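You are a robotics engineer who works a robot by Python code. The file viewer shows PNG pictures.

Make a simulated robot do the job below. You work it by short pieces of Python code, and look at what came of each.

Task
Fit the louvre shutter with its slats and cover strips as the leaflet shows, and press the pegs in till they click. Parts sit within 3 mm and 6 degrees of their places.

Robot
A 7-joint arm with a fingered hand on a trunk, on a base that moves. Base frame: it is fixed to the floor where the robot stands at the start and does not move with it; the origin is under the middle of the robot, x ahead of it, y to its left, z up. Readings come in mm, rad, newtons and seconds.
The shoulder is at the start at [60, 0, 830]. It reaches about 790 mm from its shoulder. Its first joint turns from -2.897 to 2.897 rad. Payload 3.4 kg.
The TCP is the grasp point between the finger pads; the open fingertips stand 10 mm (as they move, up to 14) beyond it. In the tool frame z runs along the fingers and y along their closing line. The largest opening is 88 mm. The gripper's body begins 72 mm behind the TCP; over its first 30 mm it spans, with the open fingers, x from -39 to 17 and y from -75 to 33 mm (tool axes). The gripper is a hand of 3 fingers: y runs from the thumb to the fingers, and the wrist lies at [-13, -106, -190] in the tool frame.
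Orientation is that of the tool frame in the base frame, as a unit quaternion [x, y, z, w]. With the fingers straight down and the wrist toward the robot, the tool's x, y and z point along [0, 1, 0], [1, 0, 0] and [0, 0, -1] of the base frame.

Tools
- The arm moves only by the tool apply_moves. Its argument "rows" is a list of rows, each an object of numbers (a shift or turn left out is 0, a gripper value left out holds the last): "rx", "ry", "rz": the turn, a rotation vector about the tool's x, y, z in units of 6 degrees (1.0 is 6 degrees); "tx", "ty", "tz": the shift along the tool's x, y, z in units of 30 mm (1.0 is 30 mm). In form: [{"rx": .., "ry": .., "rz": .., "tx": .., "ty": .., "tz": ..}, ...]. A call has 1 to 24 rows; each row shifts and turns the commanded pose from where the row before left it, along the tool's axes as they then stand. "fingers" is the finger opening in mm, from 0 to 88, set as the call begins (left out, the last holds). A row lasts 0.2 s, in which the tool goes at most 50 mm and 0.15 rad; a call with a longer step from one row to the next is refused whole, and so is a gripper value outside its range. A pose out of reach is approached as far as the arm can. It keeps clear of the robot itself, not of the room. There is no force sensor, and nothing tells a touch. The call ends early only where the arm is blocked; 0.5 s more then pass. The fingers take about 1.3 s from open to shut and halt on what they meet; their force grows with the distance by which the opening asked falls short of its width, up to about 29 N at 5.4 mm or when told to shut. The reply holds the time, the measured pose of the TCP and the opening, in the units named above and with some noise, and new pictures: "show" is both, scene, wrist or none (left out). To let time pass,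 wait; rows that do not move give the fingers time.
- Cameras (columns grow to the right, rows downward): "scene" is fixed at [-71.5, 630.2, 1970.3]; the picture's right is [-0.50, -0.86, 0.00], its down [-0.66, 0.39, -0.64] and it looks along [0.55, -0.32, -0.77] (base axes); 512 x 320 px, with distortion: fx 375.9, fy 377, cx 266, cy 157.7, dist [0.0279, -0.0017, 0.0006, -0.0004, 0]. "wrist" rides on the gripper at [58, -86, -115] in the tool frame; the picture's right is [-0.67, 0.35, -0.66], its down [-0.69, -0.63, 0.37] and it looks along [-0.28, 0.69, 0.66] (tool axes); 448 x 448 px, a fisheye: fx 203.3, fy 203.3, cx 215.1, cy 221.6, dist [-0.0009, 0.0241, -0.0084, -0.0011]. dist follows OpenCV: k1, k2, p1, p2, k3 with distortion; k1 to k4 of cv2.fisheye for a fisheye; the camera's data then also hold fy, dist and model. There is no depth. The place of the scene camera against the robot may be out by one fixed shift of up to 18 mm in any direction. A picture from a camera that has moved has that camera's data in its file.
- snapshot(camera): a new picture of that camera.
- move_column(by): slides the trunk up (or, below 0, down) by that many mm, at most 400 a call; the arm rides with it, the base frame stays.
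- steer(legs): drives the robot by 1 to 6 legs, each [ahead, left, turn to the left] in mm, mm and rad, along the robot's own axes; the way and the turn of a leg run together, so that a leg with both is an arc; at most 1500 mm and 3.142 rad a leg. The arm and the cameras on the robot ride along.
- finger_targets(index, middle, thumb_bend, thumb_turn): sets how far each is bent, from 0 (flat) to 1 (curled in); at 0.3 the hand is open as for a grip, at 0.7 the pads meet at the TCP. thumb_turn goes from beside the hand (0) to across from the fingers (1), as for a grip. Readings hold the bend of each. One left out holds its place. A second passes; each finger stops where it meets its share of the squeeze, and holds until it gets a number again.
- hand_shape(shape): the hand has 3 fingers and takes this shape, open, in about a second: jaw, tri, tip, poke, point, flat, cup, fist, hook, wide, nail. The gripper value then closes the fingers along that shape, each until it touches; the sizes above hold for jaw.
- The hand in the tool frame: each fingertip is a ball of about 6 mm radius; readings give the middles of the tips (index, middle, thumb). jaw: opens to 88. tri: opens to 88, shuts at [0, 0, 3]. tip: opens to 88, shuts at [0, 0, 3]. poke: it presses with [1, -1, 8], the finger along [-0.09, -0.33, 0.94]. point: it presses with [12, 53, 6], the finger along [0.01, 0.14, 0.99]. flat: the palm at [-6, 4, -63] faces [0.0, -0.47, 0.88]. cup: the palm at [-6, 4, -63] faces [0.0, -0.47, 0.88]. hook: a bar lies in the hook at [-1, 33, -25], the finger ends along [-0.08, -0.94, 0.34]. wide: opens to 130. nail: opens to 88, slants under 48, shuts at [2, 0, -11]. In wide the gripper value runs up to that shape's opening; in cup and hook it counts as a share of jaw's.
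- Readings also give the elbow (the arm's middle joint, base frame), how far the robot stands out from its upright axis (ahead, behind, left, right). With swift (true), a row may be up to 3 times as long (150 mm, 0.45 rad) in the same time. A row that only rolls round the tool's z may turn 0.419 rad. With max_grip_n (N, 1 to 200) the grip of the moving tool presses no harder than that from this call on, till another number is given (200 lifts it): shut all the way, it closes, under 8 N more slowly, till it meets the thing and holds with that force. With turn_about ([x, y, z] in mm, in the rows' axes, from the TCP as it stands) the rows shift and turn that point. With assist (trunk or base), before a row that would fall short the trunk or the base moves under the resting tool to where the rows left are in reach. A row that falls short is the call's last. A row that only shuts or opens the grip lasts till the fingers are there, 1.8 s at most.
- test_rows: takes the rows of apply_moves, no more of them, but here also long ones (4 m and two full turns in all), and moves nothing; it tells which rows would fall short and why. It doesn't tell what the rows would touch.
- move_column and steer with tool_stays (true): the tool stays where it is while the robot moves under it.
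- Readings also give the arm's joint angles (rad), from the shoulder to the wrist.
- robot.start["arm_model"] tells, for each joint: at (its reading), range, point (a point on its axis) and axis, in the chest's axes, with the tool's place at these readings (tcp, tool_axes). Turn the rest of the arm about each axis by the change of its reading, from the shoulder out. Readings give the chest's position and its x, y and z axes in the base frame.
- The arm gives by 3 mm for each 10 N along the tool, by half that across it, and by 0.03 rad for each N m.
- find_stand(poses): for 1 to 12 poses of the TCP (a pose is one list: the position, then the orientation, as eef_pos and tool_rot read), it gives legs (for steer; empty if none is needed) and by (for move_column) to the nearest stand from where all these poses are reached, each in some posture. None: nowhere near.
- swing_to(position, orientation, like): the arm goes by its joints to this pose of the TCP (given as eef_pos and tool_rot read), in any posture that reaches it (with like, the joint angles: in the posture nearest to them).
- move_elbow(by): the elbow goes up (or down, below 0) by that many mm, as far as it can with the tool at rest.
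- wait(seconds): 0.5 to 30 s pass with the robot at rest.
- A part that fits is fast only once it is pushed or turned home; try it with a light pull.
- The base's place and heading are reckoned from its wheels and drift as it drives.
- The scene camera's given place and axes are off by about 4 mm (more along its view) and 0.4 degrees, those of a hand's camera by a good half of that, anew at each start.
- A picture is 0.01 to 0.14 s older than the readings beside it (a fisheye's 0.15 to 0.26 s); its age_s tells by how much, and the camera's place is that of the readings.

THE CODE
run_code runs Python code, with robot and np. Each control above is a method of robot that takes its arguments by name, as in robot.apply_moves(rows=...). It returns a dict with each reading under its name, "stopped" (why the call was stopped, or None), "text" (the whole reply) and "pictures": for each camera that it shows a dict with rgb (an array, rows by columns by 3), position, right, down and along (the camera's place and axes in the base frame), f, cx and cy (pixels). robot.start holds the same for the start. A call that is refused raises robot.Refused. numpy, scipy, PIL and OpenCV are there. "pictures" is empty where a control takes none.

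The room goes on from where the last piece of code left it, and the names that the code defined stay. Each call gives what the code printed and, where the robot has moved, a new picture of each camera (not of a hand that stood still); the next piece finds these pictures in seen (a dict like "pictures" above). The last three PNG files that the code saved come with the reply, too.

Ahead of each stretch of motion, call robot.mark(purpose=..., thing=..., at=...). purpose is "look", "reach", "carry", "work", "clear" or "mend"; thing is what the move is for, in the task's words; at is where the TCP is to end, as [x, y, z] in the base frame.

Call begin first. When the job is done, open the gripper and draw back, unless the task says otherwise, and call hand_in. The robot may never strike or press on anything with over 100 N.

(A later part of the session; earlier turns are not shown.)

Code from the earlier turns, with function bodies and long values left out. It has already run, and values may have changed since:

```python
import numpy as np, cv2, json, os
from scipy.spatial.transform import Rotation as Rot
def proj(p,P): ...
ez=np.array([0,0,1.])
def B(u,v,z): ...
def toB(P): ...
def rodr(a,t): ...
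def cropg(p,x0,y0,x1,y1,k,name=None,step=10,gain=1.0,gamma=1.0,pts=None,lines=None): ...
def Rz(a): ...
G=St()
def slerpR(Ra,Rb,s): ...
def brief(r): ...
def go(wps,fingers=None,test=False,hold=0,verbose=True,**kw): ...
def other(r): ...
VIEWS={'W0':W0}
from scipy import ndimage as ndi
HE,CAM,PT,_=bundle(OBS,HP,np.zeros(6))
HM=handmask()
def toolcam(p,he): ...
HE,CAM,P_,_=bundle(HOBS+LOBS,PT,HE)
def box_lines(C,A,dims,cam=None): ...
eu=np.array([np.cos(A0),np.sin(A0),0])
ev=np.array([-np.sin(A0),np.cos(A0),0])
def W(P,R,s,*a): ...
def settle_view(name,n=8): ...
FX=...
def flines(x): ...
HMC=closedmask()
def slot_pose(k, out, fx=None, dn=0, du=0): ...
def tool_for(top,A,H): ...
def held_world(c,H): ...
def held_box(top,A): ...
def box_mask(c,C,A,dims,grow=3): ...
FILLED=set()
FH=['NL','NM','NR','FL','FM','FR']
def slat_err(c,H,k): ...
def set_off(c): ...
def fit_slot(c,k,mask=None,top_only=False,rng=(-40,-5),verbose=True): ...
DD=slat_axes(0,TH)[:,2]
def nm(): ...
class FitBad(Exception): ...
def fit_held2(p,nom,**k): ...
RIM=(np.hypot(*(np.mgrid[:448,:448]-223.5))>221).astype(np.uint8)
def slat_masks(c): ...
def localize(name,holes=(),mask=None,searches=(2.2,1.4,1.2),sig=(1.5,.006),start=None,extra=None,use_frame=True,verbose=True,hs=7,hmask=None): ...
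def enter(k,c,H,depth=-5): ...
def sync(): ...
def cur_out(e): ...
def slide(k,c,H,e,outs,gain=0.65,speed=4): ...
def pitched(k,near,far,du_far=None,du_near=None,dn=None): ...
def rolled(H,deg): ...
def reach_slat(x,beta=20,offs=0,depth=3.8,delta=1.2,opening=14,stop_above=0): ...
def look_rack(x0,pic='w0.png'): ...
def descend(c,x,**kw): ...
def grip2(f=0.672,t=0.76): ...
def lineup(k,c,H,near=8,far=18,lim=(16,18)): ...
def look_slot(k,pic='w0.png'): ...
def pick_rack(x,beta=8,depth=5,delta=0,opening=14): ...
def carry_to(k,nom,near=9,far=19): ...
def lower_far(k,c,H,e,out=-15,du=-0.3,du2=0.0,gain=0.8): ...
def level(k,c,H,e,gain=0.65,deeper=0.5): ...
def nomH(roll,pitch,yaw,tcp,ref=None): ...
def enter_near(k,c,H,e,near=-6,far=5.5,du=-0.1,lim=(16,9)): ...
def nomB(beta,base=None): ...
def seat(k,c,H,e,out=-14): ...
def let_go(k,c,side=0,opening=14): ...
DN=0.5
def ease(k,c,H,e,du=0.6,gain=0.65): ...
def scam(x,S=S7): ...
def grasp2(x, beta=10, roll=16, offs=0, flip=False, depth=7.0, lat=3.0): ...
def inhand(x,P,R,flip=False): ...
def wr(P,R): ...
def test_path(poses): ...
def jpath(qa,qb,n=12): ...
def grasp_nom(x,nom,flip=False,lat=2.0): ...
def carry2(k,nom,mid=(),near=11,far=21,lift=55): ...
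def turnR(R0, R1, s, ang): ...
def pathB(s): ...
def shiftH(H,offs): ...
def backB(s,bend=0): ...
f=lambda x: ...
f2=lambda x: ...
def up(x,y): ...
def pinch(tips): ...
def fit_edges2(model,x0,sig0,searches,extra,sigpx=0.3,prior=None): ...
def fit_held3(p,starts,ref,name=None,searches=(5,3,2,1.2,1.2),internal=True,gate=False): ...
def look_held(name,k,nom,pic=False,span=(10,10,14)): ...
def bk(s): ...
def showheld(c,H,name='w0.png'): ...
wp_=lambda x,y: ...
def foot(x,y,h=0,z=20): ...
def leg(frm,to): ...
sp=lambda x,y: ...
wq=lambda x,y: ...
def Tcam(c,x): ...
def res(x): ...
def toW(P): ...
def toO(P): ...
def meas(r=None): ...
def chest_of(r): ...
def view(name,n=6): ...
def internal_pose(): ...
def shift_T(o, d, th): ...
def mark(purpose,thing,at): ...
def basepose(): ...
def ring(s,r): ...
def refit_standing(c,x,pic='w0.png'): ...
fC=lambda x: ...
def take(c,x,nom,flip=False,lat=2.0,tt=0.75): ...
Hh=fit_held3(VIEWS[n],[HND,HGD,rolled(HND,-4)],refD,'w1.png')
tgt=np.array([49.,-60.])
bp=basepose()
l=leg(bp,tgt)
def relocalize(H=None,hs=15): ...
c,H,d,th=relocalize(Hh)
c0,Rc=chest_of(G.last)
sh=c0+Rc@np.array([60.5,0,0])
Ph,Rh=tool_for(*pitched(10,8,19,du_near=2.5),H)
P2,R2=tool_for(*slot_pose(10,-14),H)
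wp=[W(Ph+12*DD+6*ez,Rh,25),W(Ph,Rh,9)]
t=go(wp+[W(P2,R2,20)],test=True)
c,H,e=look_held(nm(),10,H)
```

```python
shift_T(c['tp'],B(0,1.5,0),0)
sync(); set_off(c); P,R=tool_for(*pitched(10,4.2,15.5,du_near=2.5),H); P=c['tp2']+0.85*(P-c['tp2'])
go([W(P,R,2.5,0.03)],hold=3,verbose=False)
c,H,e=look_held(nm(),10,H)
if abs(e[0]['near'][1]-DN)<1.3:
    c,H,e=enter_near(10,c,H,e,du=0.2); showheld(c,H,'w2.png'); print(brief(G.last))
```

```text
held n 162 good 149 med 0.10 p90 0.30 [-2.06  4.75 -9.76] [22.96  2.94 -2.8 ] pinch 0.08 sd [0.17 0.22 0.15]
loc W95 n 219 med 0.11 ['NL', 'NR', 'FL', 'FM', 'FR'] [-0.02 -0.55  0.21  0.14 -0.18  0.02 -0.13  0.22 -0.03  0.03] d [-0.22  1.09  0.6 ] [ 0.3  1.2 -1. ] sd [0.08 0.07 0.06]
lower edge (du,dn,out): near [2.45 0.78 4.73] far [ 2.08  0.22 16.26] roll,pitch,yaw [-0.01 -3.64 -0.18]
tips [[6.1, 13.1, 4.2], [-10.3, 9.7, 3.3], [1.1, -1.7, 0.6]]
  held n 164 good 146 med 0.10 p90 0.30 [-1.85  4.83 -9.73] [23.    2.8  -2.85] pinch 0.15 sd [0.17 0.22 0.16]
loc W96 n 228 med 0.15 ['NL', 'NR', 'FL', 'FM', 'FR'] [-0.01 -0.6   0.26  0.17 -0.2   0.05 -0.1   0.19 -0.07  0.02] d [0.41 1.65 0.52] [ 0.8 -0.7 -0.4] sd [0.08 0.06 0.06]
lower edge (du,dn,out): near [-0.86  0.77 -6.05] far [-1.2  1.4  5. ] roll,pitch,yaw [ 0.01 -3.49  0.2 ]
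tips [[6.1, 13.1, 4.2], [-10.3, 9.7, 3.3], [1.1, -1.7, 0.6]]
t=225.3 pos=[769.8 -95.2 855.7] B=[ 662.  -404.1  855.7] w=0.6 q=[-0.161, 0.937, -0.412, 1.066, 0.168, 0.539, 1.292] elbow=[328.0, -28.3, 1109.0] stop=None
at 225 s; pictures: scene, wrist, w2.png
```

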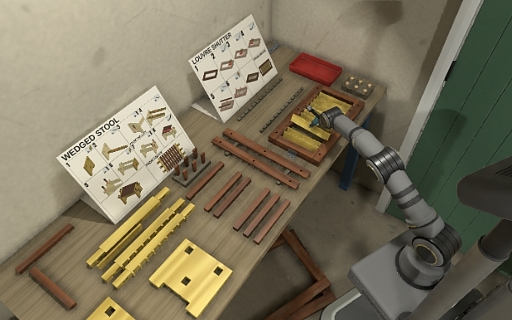

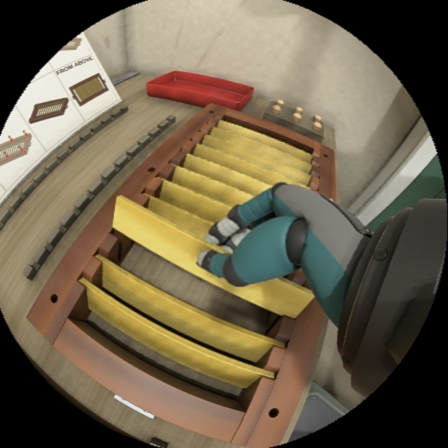

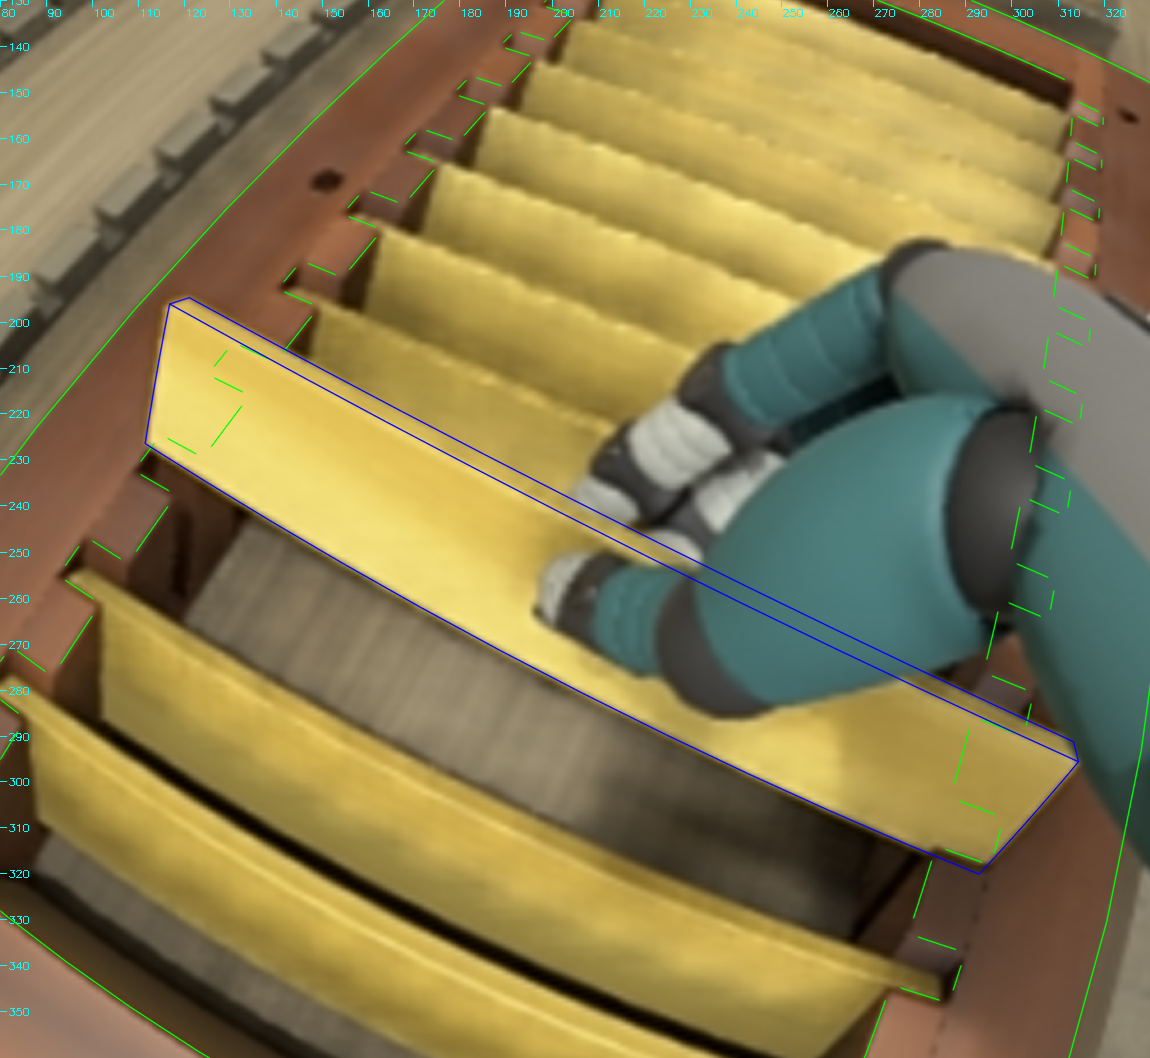

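```python
def look_slot(k,pic='w0.png'):
    n=nm(); c=settle_view(n); top,A=slot_pose(k,-25); VIEWS[n]['mask']=HM|box_mask(c,top-A[:,2]*16,A,[185,8,60])
    c=localize(n,FH); t,A,x=fit_slot(c,k,top_only=True); t2,A2,x2=fit_slot(c,k)
    if pic: cropg(c,80,160,330,350,5,pic,lines=[(l,(0,0,255)) for l in box_lines(*held_box(*slot_pose(k,-34.7)),c)])
    return c,(x2 if abs(x2[0]-x2[1])<abs(x[0]-x[1]) else x)
def let_go(k,c,side=0,opening=14):
    mark('clear','slat',c['tp2']+16*DD)
    if side: wp=[(G.cp+1*DD-0.15*side*ev,G.cR,1),(G.cp+5*DD-0.5*side*ev,G.cR,3),(G.cp+16*DD-side*ev,G.cR,6)]
    else: wp=[(G.cp+1*DD,G.cR,1),(G.cp+16*DD,G.cR,7)]
    go(wp,fingers=opening,hold=3,verbose=False)
    c,x=look_slot(k)
    if max(x[:2])<-32.5: FILLED.add(k)
    return c,x
c,H,e=lower_far(10,c,H,e,out=-14,du=-0.05,du2=0.1,gain=0.65); showheld(c,H,'w1.png'); o=e[0]
if max(o['near'][2],o['far'][2])<-9 and abs(o['near'][2]-o['far'][2])<6.6: c,x=let_go(10,c); print(FILLED)
```

```text
held n 60 good 23 med 0.38 p90 0.99 [  0.69   4.81 -12.64] [37.7  -0.38  0.41] pinch -0.35 sd [0.67 0.76 0.74]
held n 118 med 0.10 p90 0.20 tcp in slat [ -2.58   4.58 -10.26] roll,pitch,yaw [24.45 -7.63 -5.45]
  held n 164 good 156 med 0.10 p90 0.21 [ -2.71   4.96 -10.2 ] [25.29 -7.68 -5.4 ] pinch -0.27 sd [0.18 0.21 0.17]
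  held n 71 good 30 med 0.35 p90 0.88 [ -1.61   4.99 -13.34] [31.41 -0.06 -2.13] pinch -0.23 sd [0.46 0.55 0.42]
  held n 83 good 31 med 0.53 p90 1.02 [-10.18   5.1  -12.9 ] [21.84  4.38 -8.29] pinch 0.06 sd [0.33 0.42 0.31]
loc W97 n 230 med 0.19 ['NL', 'NR', 'FL', 'FM', 'FR'] [ 0.08 -0.81  0.32  0.18 -0.18  0.01 -0.22  0.08 -0.02  0.02] d [ 0.35  1.13 -0.99] [ 1.7  1.2 -1. ] sd [0.07 0.06 0.06]
lower edge (du,dn,out): near [  7.65   1.77 -31.22] far [4.27 0.07 3.6 ] roll,pitch,yaw [  2.72 -11.08  -0.28]
tips [[5.4, 13.0, 4.5], [-7.6, 10.3, 4.7], [1.8, -0.7, 0.9]]
at 227 s; pictures: scene, wrist, bad.png, w1.png
```

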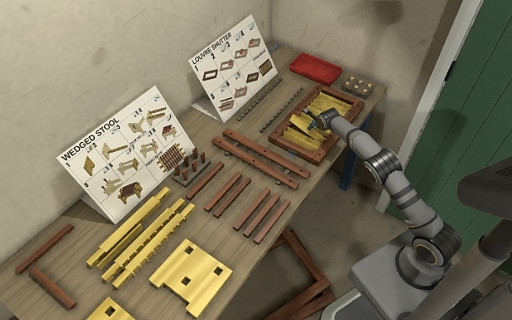

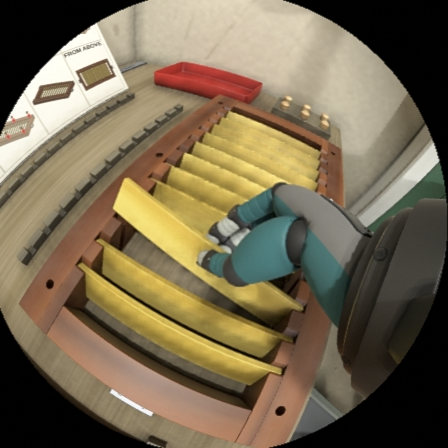

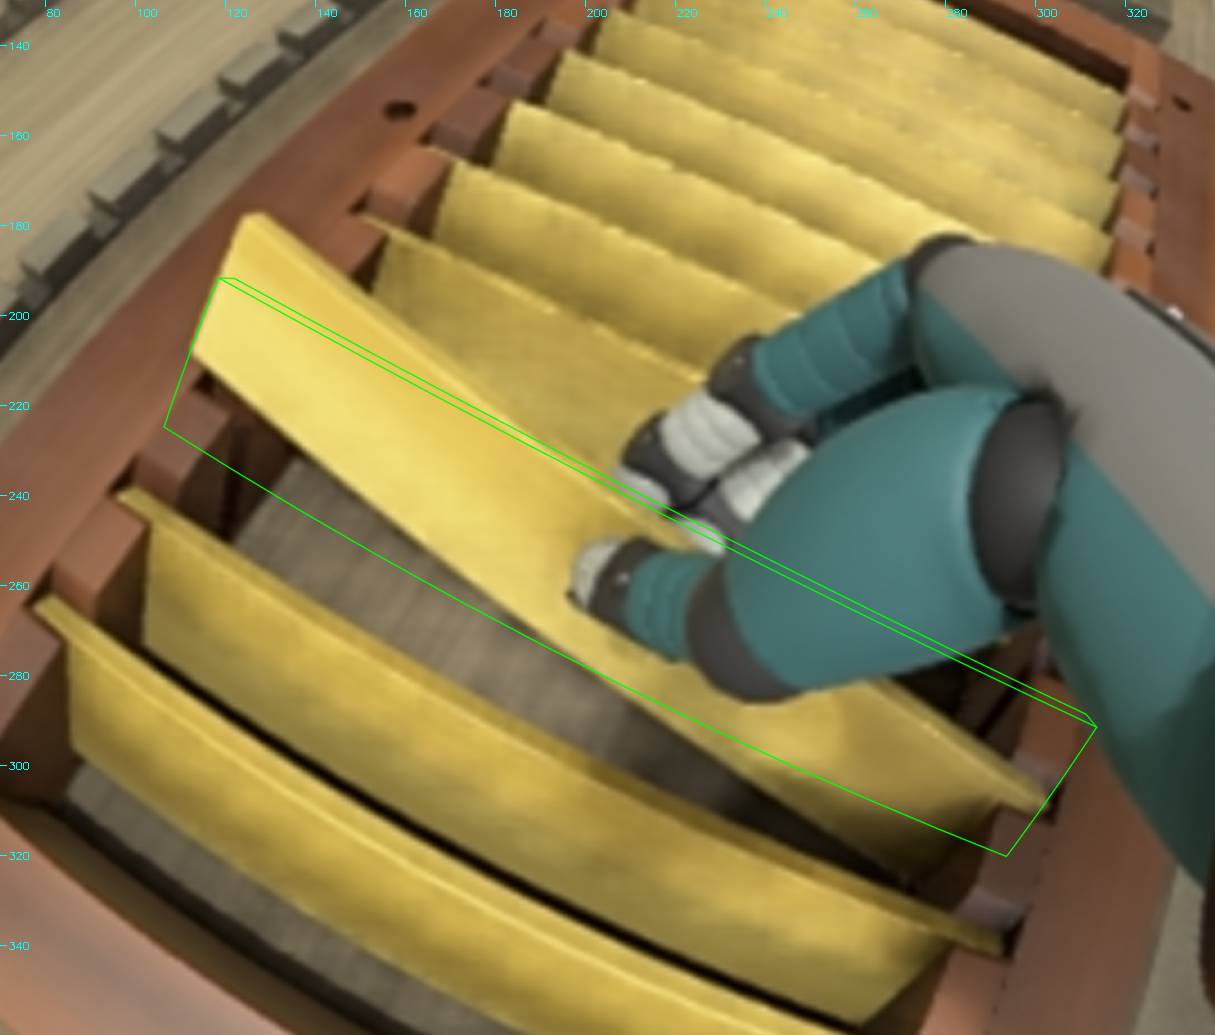

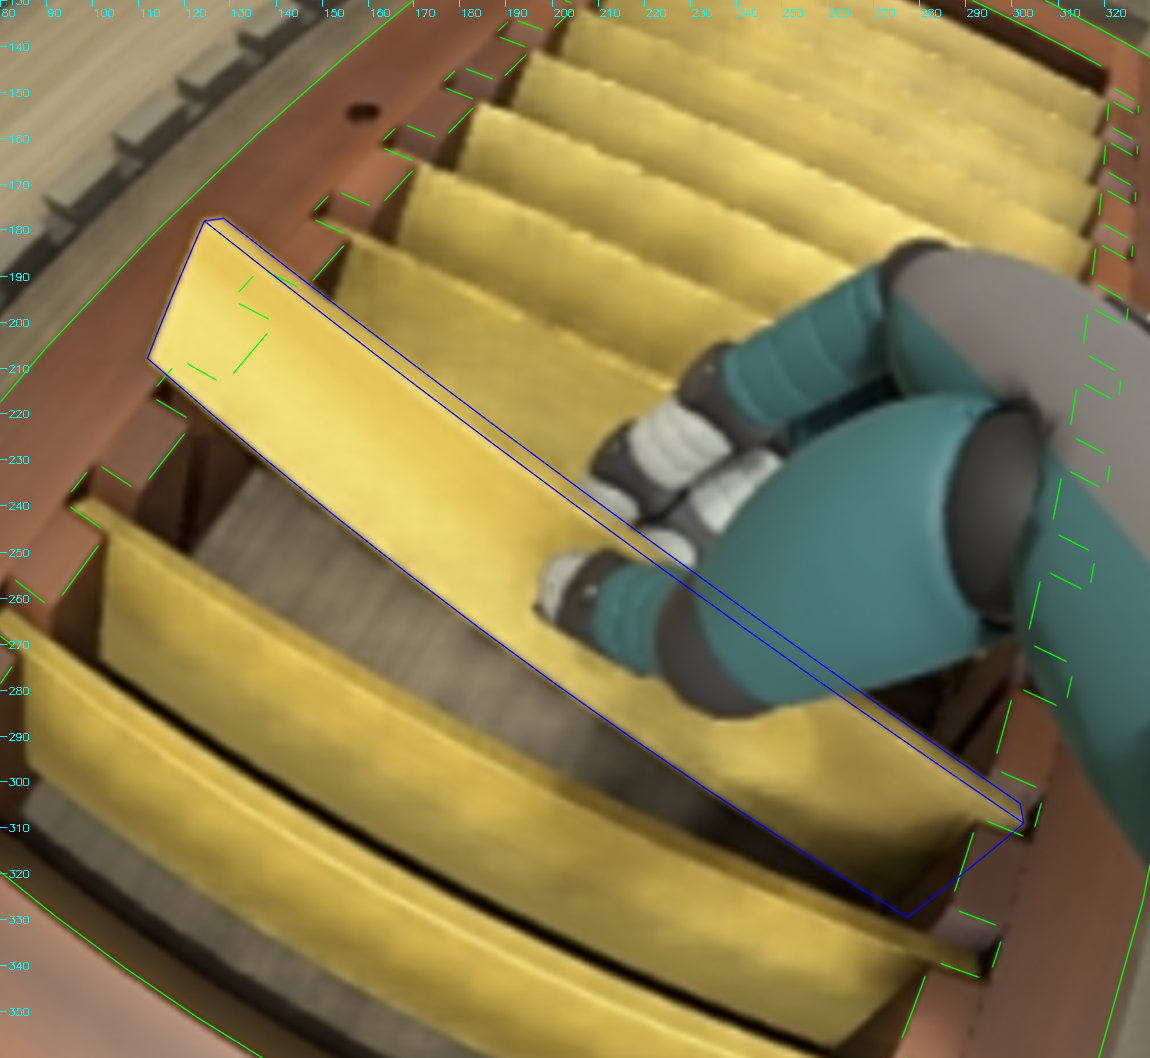

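```python
sync(); set_off(c); mark('mend','slat',tool_for(*slot_pose(10,-14),H)[0])
wp=[]
for n_,f_,d_ in ((-28,5.5,6.4),(-17,6,3.0),(-6,5.5,0.0)):
    P,R=tool_for(*pitched(10,n_,f_,du_near=d_),H); wp.append(W(P,R,3,0.035)); print(toB(P-c['tp2']).round(1),round(np.linalg.norm(wr(P,R)-sh)))
t=go(wp+[W(*tool_for(*slot_pose(10,-14),H),10)],test=True); assert 'every row' in t['text']
go(wp,hold=3,verbose=False)
c,H,e=look_held(nm(),10,H); showheld(c,H,'w1.png')
```

```text
[-1.  -0.9  2.3] 530
[-2.4 -4.4  7.3] 538
[-3.5 -7.6 11.8] 547
7 every row is in reach
fingertips at the last pose, as now bent (base frame): [[772.0, -96.0, 839.0], [758.0, -100.0, 835.0], [760.0, -87.0, 843.0]]
  held n 174 good 158 med 0.10 p90 0.30 [ -2.47   4.59 -10.15] [23.85 -8.4  -6.87] pinch 0.35 sd [0.16 0.21 0.17]
loc W98 n 221 med 0.12 ['NL', 'NR', 'FL', 'FM', 'FR'] [-0.   -0.4   0.07 -0.04 -0.26  0.09 -0.09  0.19  0.18  0.08] d [0.19 0.94 0.13] [-0.4  1.1 -0.8] sd [0.07 0.06 0.06]
lower edge (du,dn,out): near [-0.2   0.99 -7.33] far [-0.8  -2.24  7.05] roll,pitch,yaw [-1.21 -4.54 -1.07]
tips [[5.4, 13.0, 4.5], [-9.0, 10.4, 3.7], [2.7, -2.5, 0.6]]
at 229 s; pictures: scene, wrist, w1.png
```

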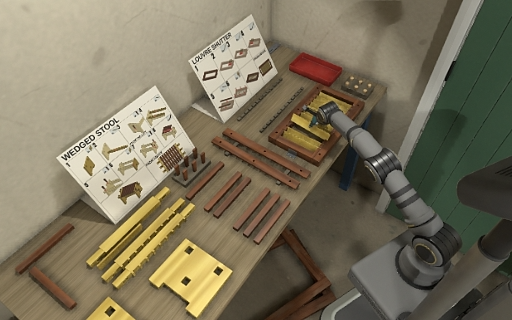

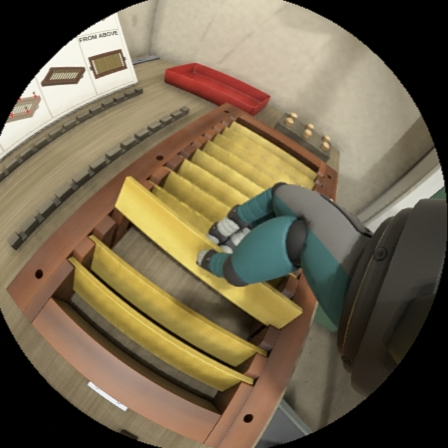

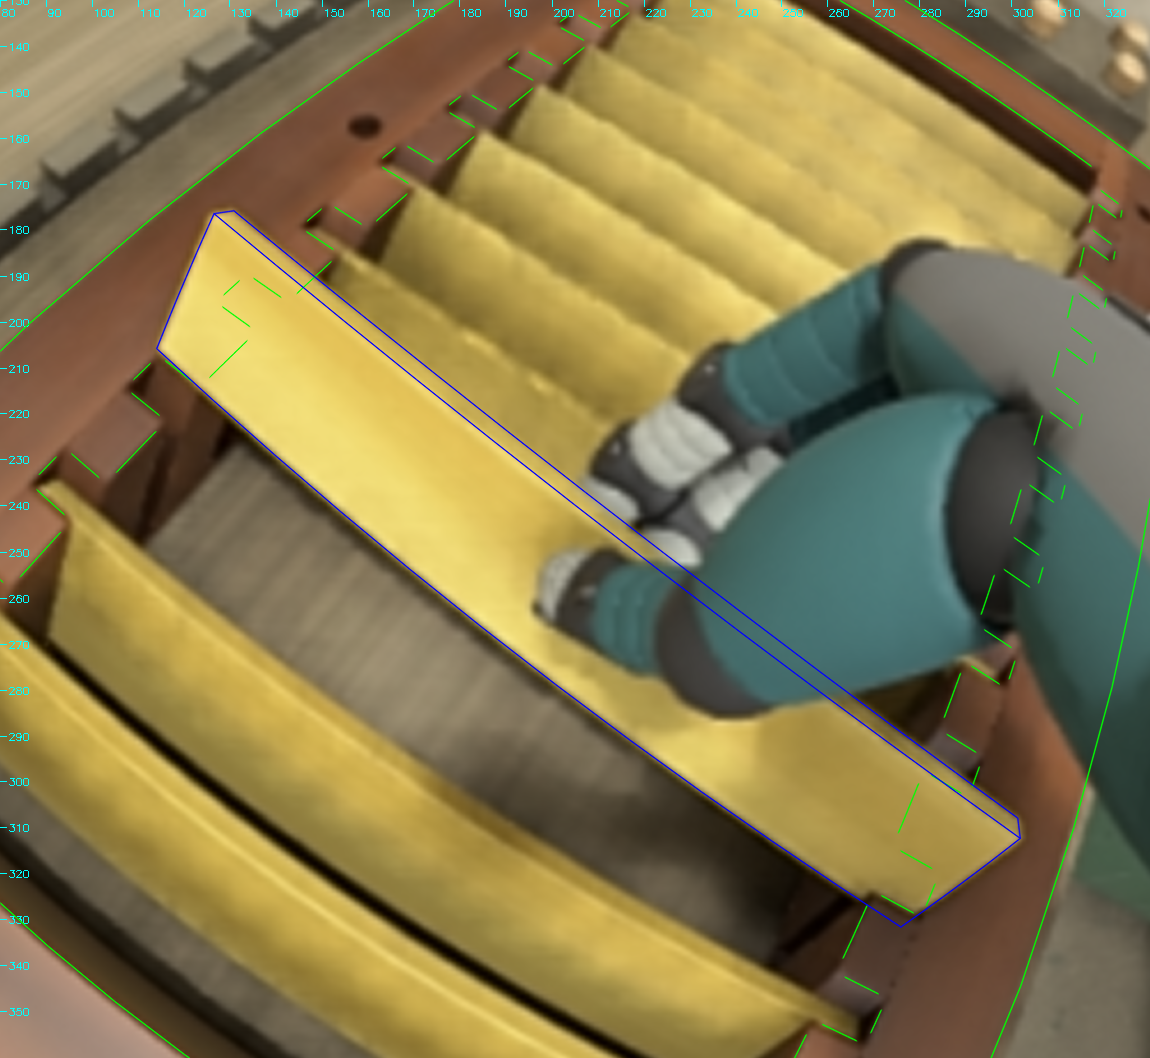

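```python
def dip_far(k,c,H,e,far=-4.5,du=-0.4,dnear=-2.5,gain=0.9):
    sync(); set_off(c); o=e[0]; n0,f0=o['near'][2],o['far'][2]
    P0,R0=tool_for(*pitched(k,n0,f0,du_near=du),H)
    dP=(1-gain)*(c['tp2']-P0); dR=slerpR(np.eye(3),c['tR2']@R0.T,1-gain)
    if np.linalg.norm(c['tp2']-P0)>3.5 or np.linalg.norm(Rot.from_matrix(c['tR2']@R0.T).as_rotvec())>0.05: raise FitBad('too large')
    wp=[]
    for n_,f_,s in((n0,min(f0-1,4.5),1.2),(n0+dnear,far,2)):
        P,R=tool_for(*pitched(k,n_,f_,du_near=du),H); wp.append(W(P+dP,dR@R,s,0.016))
    go(wp,hold=3,verbose=False)
    return look_held(nm(),k,H)
mark('carry','slat',tool_for(*slot_pose(10,-14),H)[0])
c,H,e=dip_far(10,c,H,e); showheld(c,H,'w1.png')
```

```text
held n 178 good 161 med 0.10 p90 0.30 [ -2.6    4.58 -10.28] [24.44 -6.92 -6.29] pinch 0.34 sd [0.17 0.21 0.17]
loc W99 n 229 med 0.20 ['NL', 'NR', 'FL', 'FM', 'FR'] [ 0.07 -0.59  0.37  0.22 -0.25  0.   -0.16  0.12 -0.01  0.07] d [1.12 1.62 0.38] [ 1.5  0.8 -2.4] sd [0.07 0.06 0.06]
lower edge (du,dn,out): near [-0.93  0.95 -5.88] far [-0.93  0.84 -6.1 ] roll,pitch,yaw [ 0.18  0.07 -0.04]
tips [[5.4, 13.0, 4.5], [-9.0, 10.4, 3.7], [2.7, -2.5, 0.6]]
at 231 s; pictures: scene, wrist, w1.png
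```

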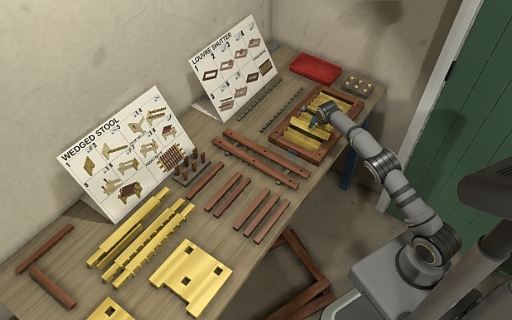

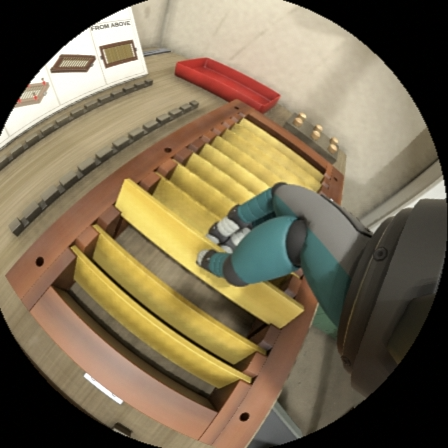

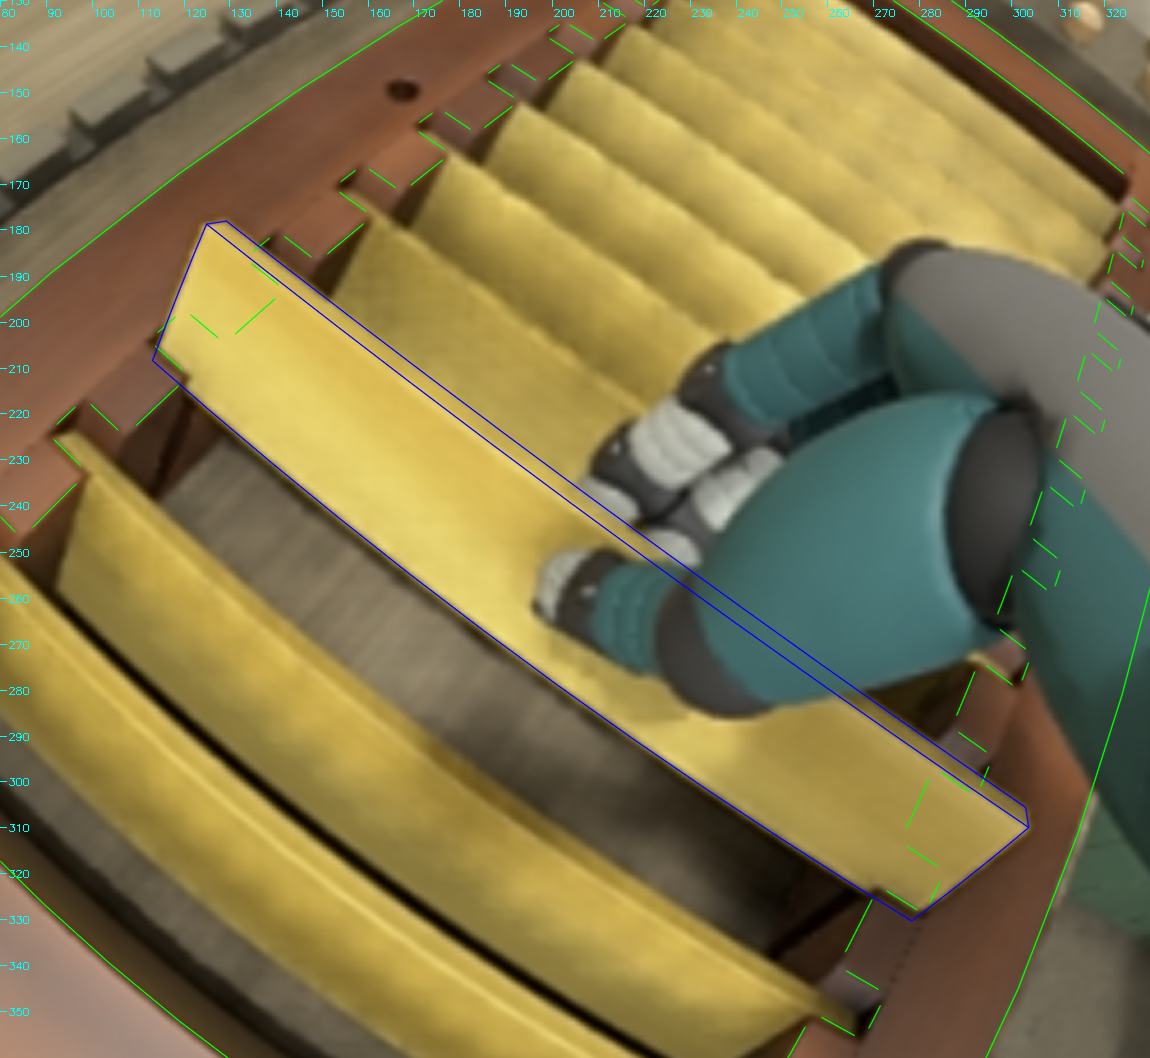

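```python
sync(); set_off(c); t0,A0_=slot_pose(10,0)
P1=c['tp2']+0.5*A0_[:,0]-2.5*A0_[:,2]-0.15*A0_[:,1]; P2=P1-6*A0_[:,2]+0.1*A0_[:,0]
go([W(P1,c['tR2'],2.5),W(P2,c['tR2'],3)],hold=3,verbose=False)
c,H,e=look_held(nm(),10,H); showheld(c,H,'w1.png'); o=e[0]
if max(o['near'][2],o['far'][2])<-9 and abs(o['near'][2]-o['far'][2])<6.6: c,x=let_go(10,c); print(FILLED)
```

```text
held n 118 good 50 med 0.40 p90 0.96 [ -3.1    4.57 -10.91] [21.46 -5.03 -5.81] pinch -0.68 sd [0.26 0.39 0.3 ]
held n 120 med 0.10 p90 0.30 tcp in slat [ -3.53   4.41 -11.06] roll,pitch,yaw [26.05 -1.62 -5.25]
  held n 156 good 95 med 0.18 p90 0.72 [  0.37   4.5  -12.35] [31.38 -5.24 -1.96] pinch -0.80 sd [0.26 0.23 0.23]
  held n 154 good 92 med 0.15 p90 0.70 [  0.42   4.51 -12.36] [31.38 -5.28 -1.91] pinch -0.79 sd [0.27 0.23 0.22]
  held n 117 good 47 med 0.38 p90 0.95 [ -2.88   4.59 -11.23] [20.44 -4.35 -5.52] pinch -0.66 sd [0.26 0.37 0.3 ]
Traceback (most recent call last):
  File "code169", line 4, in <module>
    c,H,e=look_held(nm(),10,H); showheld(c,H,'w1.png'); o=e[0]
          ~~~~~~~~~^^^^^^^^^^^
  File "code142", line 5, in look_held
    H0=fit_held2(p,nom,span=span,ref=G.ref,gate=False); H=fit_held3(p,[H0,rolled(nom,5),rolled(nom,-5)],G.ref,gate=True)
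                                                          ~~~~~~~~~^^^^^^^^^^^^^^^^^^^^^^^^^^^^^^^^^^^^^^^^^^^^^^^^^^^^^
  File "code141", line 25, in fit_held3
    cropg(ct,70,130,340,360,4.5,'bad.png',step=20,lines=box_lines(*held_box(*best[1]),ct)); raise FitBad('in-hand fit poor')
                                                                                            ^^^^^^^^^^^^^^^^^^^^^^^^^^^^^^^^
FitBad: in-hand fit poor
at 233 s; pictures: scene, wrist, bad.png
```

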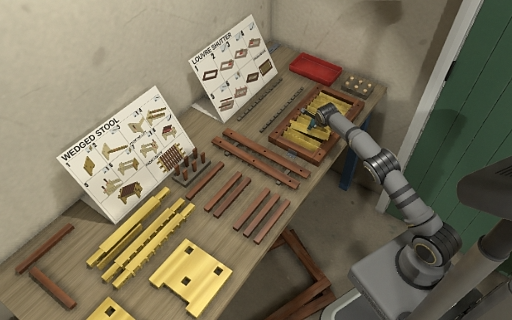

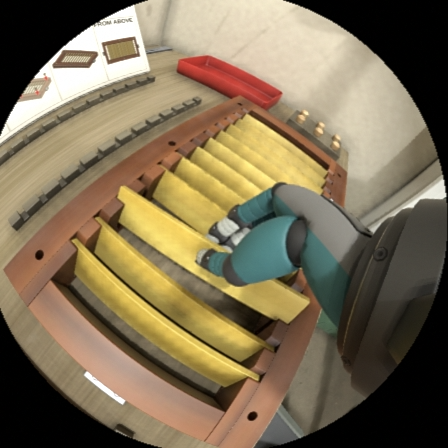

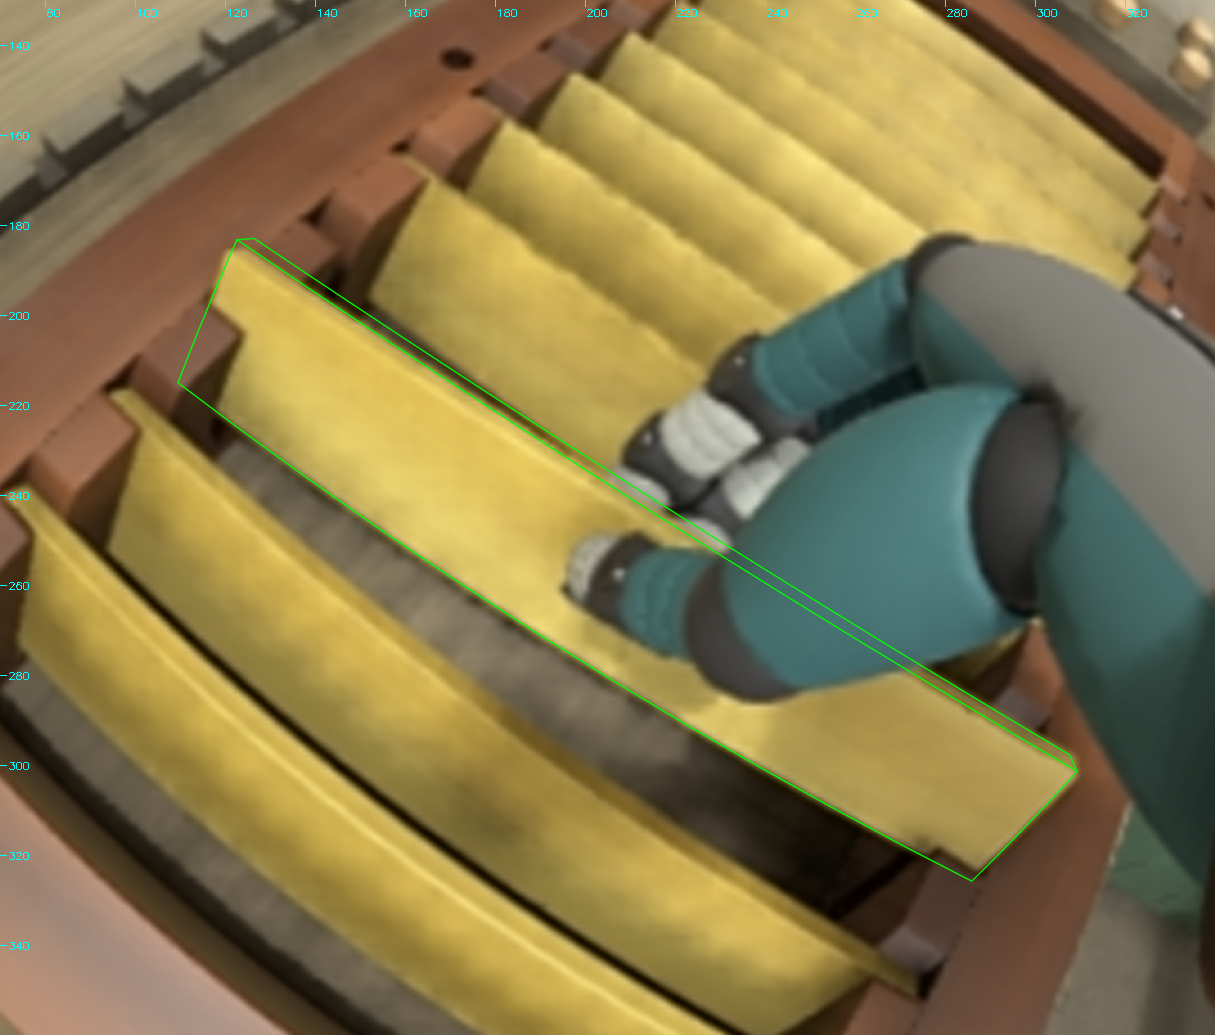

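```python
def fit_in_hand(p,nom,span=(10,10,14)):
    try: return fit_held3(p,[nom],G.ref,searches=(3,2,1.5,1.2,1.2),gate=True)
    except FitBad: pass
    H0=fit_held2(p,nom,span=span,ref=G.ref,gate=False)
    try: return fit_held3(p,[H0],G.ref,searches=(1.5,1.2,1.2,1.2),gate=True)
    except FitBad: return fit_held3(p,[H0,rolled(nom,5),rolled(nom,-5)],G.ref,gate=True)
def look_held(name,k,nom,pic=False,span=(10,10,14)):
    c=settle_view(name); p=VIEWS[name]; H=fit_in_hand(p,nom,span)
    p['mask']=HMC|box_mask(toolcam(p,HE),*held_box(*H))
    c=localize(name,FH); e=slat_err(c,H,k); print('tips',G.last['fingertips'],'tcp',toB(c['tp2']).round(2),'cmd',toB(G.cp).round(2))
    if np.linalg.norm(c['tp2']-c['tp'])>G.loclim: raise FitBad('localisation far from reading')
    return c,H,e
print('before',toB(c['tp2']).round(2),'aim',toB(P2).round(2))
c,H,e=look_held(nm(),10,H); showheld(c,H,'w1.png')
```

```text
before [ 663.42 -399.16  850.44] aim [ 664.02 -394.41  843.39]
  held n 120 good 46 med 0.40 p90 0.99 [ -3.     4.46 -10.95] [20.84 -4.97 -5.83] pinch -0.79 sd [0.25 0.39 0.29]
held n 120 med 0.10 p90 0.27 tcp in slat [ -3.49   4.37 -11.08] roll,pitch,yaw [26.01 -1.63 -5.23]
  held n 165 good 149 med 0.10 p90 0.30 [ -3.34   4.65 -11.03] [26.58 -1.79 -5.12] pinch -0.58 sd [0.19 0.22 0.17]
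loc W101 n 232 med 0.20 ['NL', 'NR', 'FL', 'FM', 'FR'] [-0.05 -0.27  0.08  0.05 -0.46  0.1  -0.14  0.06 -0.01  0.02] d [ 0.92  1.03 -0.13] [ 1.6  1.9 -1.2] sd [0.06 0.05 0.06]
lower edge (du,dn,out): near [-1.04  0.17 -6.31] far [ -1.82   0.54 -23.14] roll,pitch,yaw [1.99 5.33 0.02]
tips [[5.4, 13.0, 4.5], [-9.0, 10.4, 3.7], [2.8, -0.5, 1.2]] tcp [ 664.02 -394.84  842.32] cmd [ 662.57 -394.98  842.86]
at 233 s; pictures: bad.png, w1.png
```

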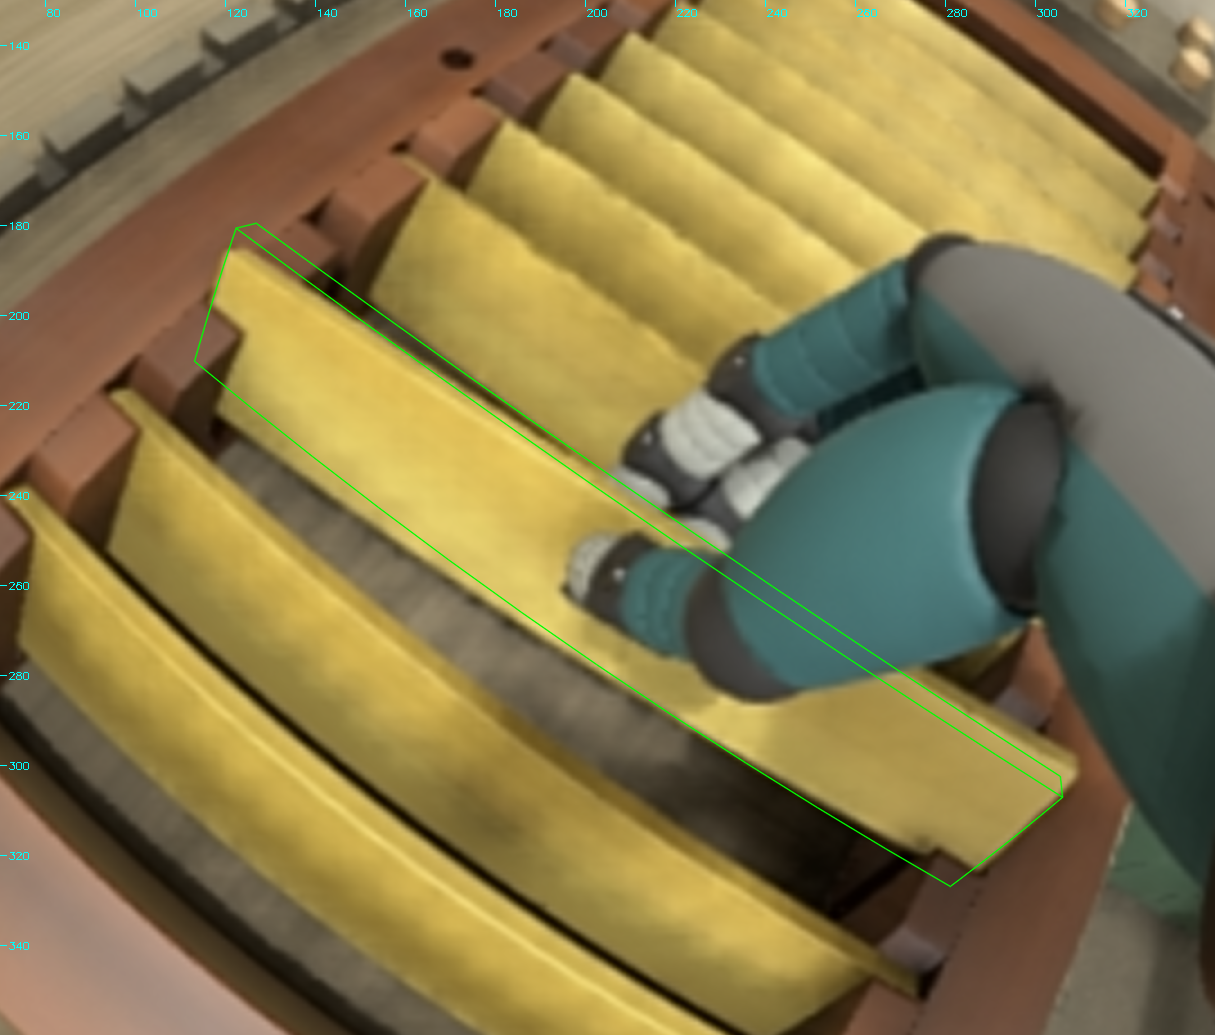

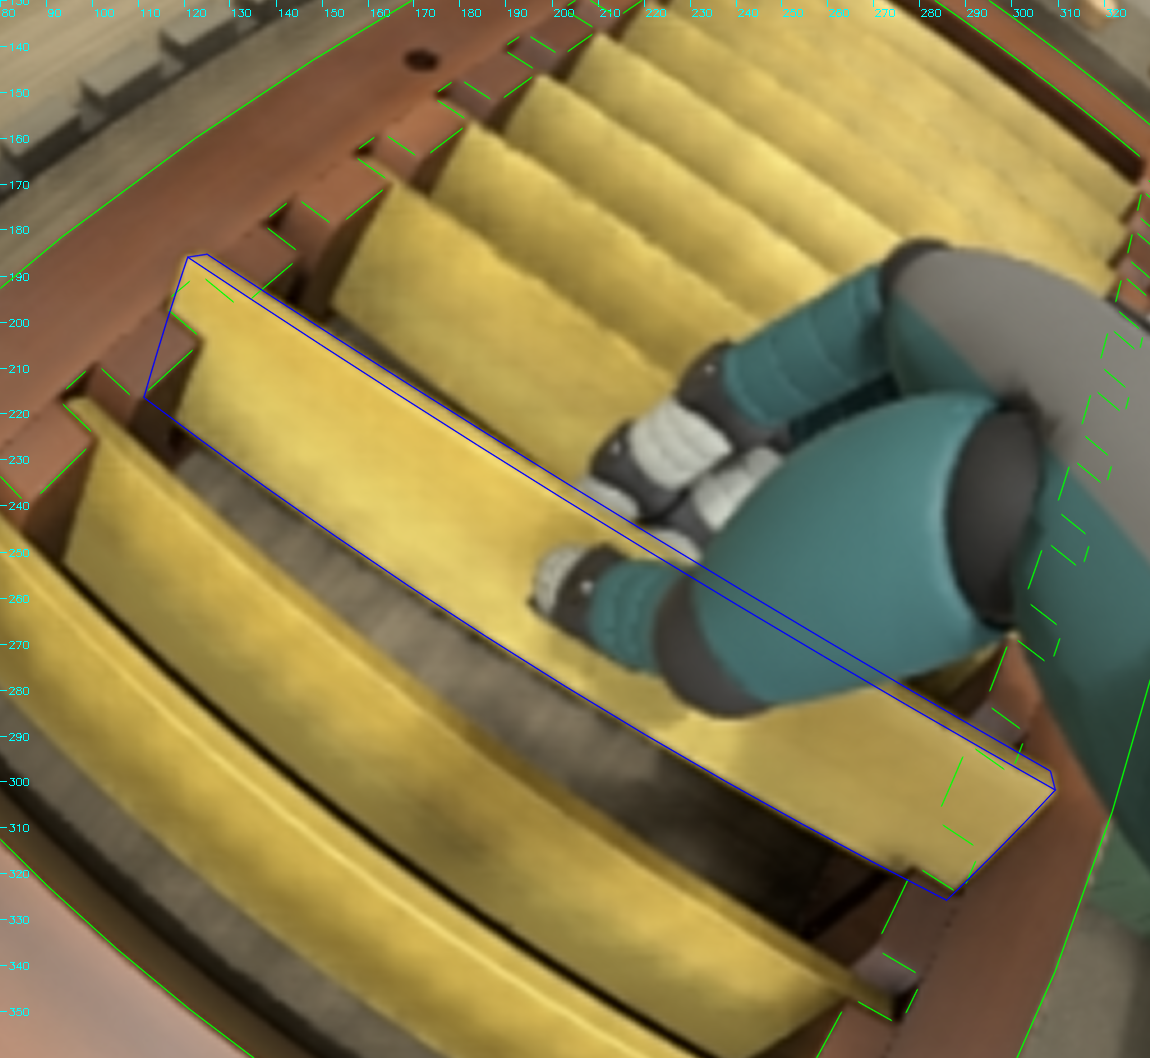

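```python
sync(); set_off(c); t0,A0_=slot_pose(10,0)
P1=c['tp2']+1.5*A0_[:,0]; P2=c['tp2']+0.6*A0_[:,0]; R2=rodr(A0_[:,1],-np.radians(3.9))@c['tR2']
go([W(P1,c['tR2'],1.0),W(P2,R2,1.5,0.018)],hold=3,verbose=False)
c,H,e=look_held(nm(),10,H); showheld(c,H,'w1.png'); o=e[0]
if max(o['near'][2],o['far'][2])<-9 and abs(o['near'][2]-o['far'][2])<6.6: c,x=let_go(10,c); print(FILLED)
```

```text
held n 167 good 148 med 0.10 p90 0.30 [ -2.86   4.59 -10.7 ] [25.7  -2.47 -5.18] pinch -0.65 sd [0.18 0.22 0.17]
loc W102 n 233 med 0.14 ['NL', 'NR', 'FL', 'FM', 'FR'] [ 0.05 -0.62  0.27  0.13 -0.22  0.03 -0.13  0.12 -0.04 -0.06] d [0.78 0.97 0.24] [-0.8  1.6 -0.3] sd [0.07 0.06 0.05]
lower edge (du,dn,out): near [ -0.19   0.78 -13.63] far [ -0.21   0.76 -16.  ] roll,pitch,yaw [ 1.13  0.75 -0.01]
tips [[5.4, 13.0, 4.5], [-9.0, 10.4, 3.7], [2.8, -0.5, 1.2]] tcp [ 664.11 -394.3   842.69] cmd [ 663.17 -394.98  842.86]
loc W103 n 212 med 0.19 ['NL', 'NR', 'FL', 'FM', 'FR'] [-0.01 -0.37  0.34  0.13 -0.25  0.02 -0.11  0.32 -0.09 -0.02] d [-0.25  1.17  0.16] [ 0.   0.4 -0.3] sd [0.08 0.06 0.06]
slot 10 n 29 med 0.10 out near -34.5 far -34.3 dn -0.00
slot 10 n 64 med 0.01 out near -34.6 far -34.2 dn -0.00
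{1, 2, 3, 4, 5, 6, 7, 8, 10, 11, 12}
at 236 s; pictures: scene, wrist, w1.png, w0.png
```

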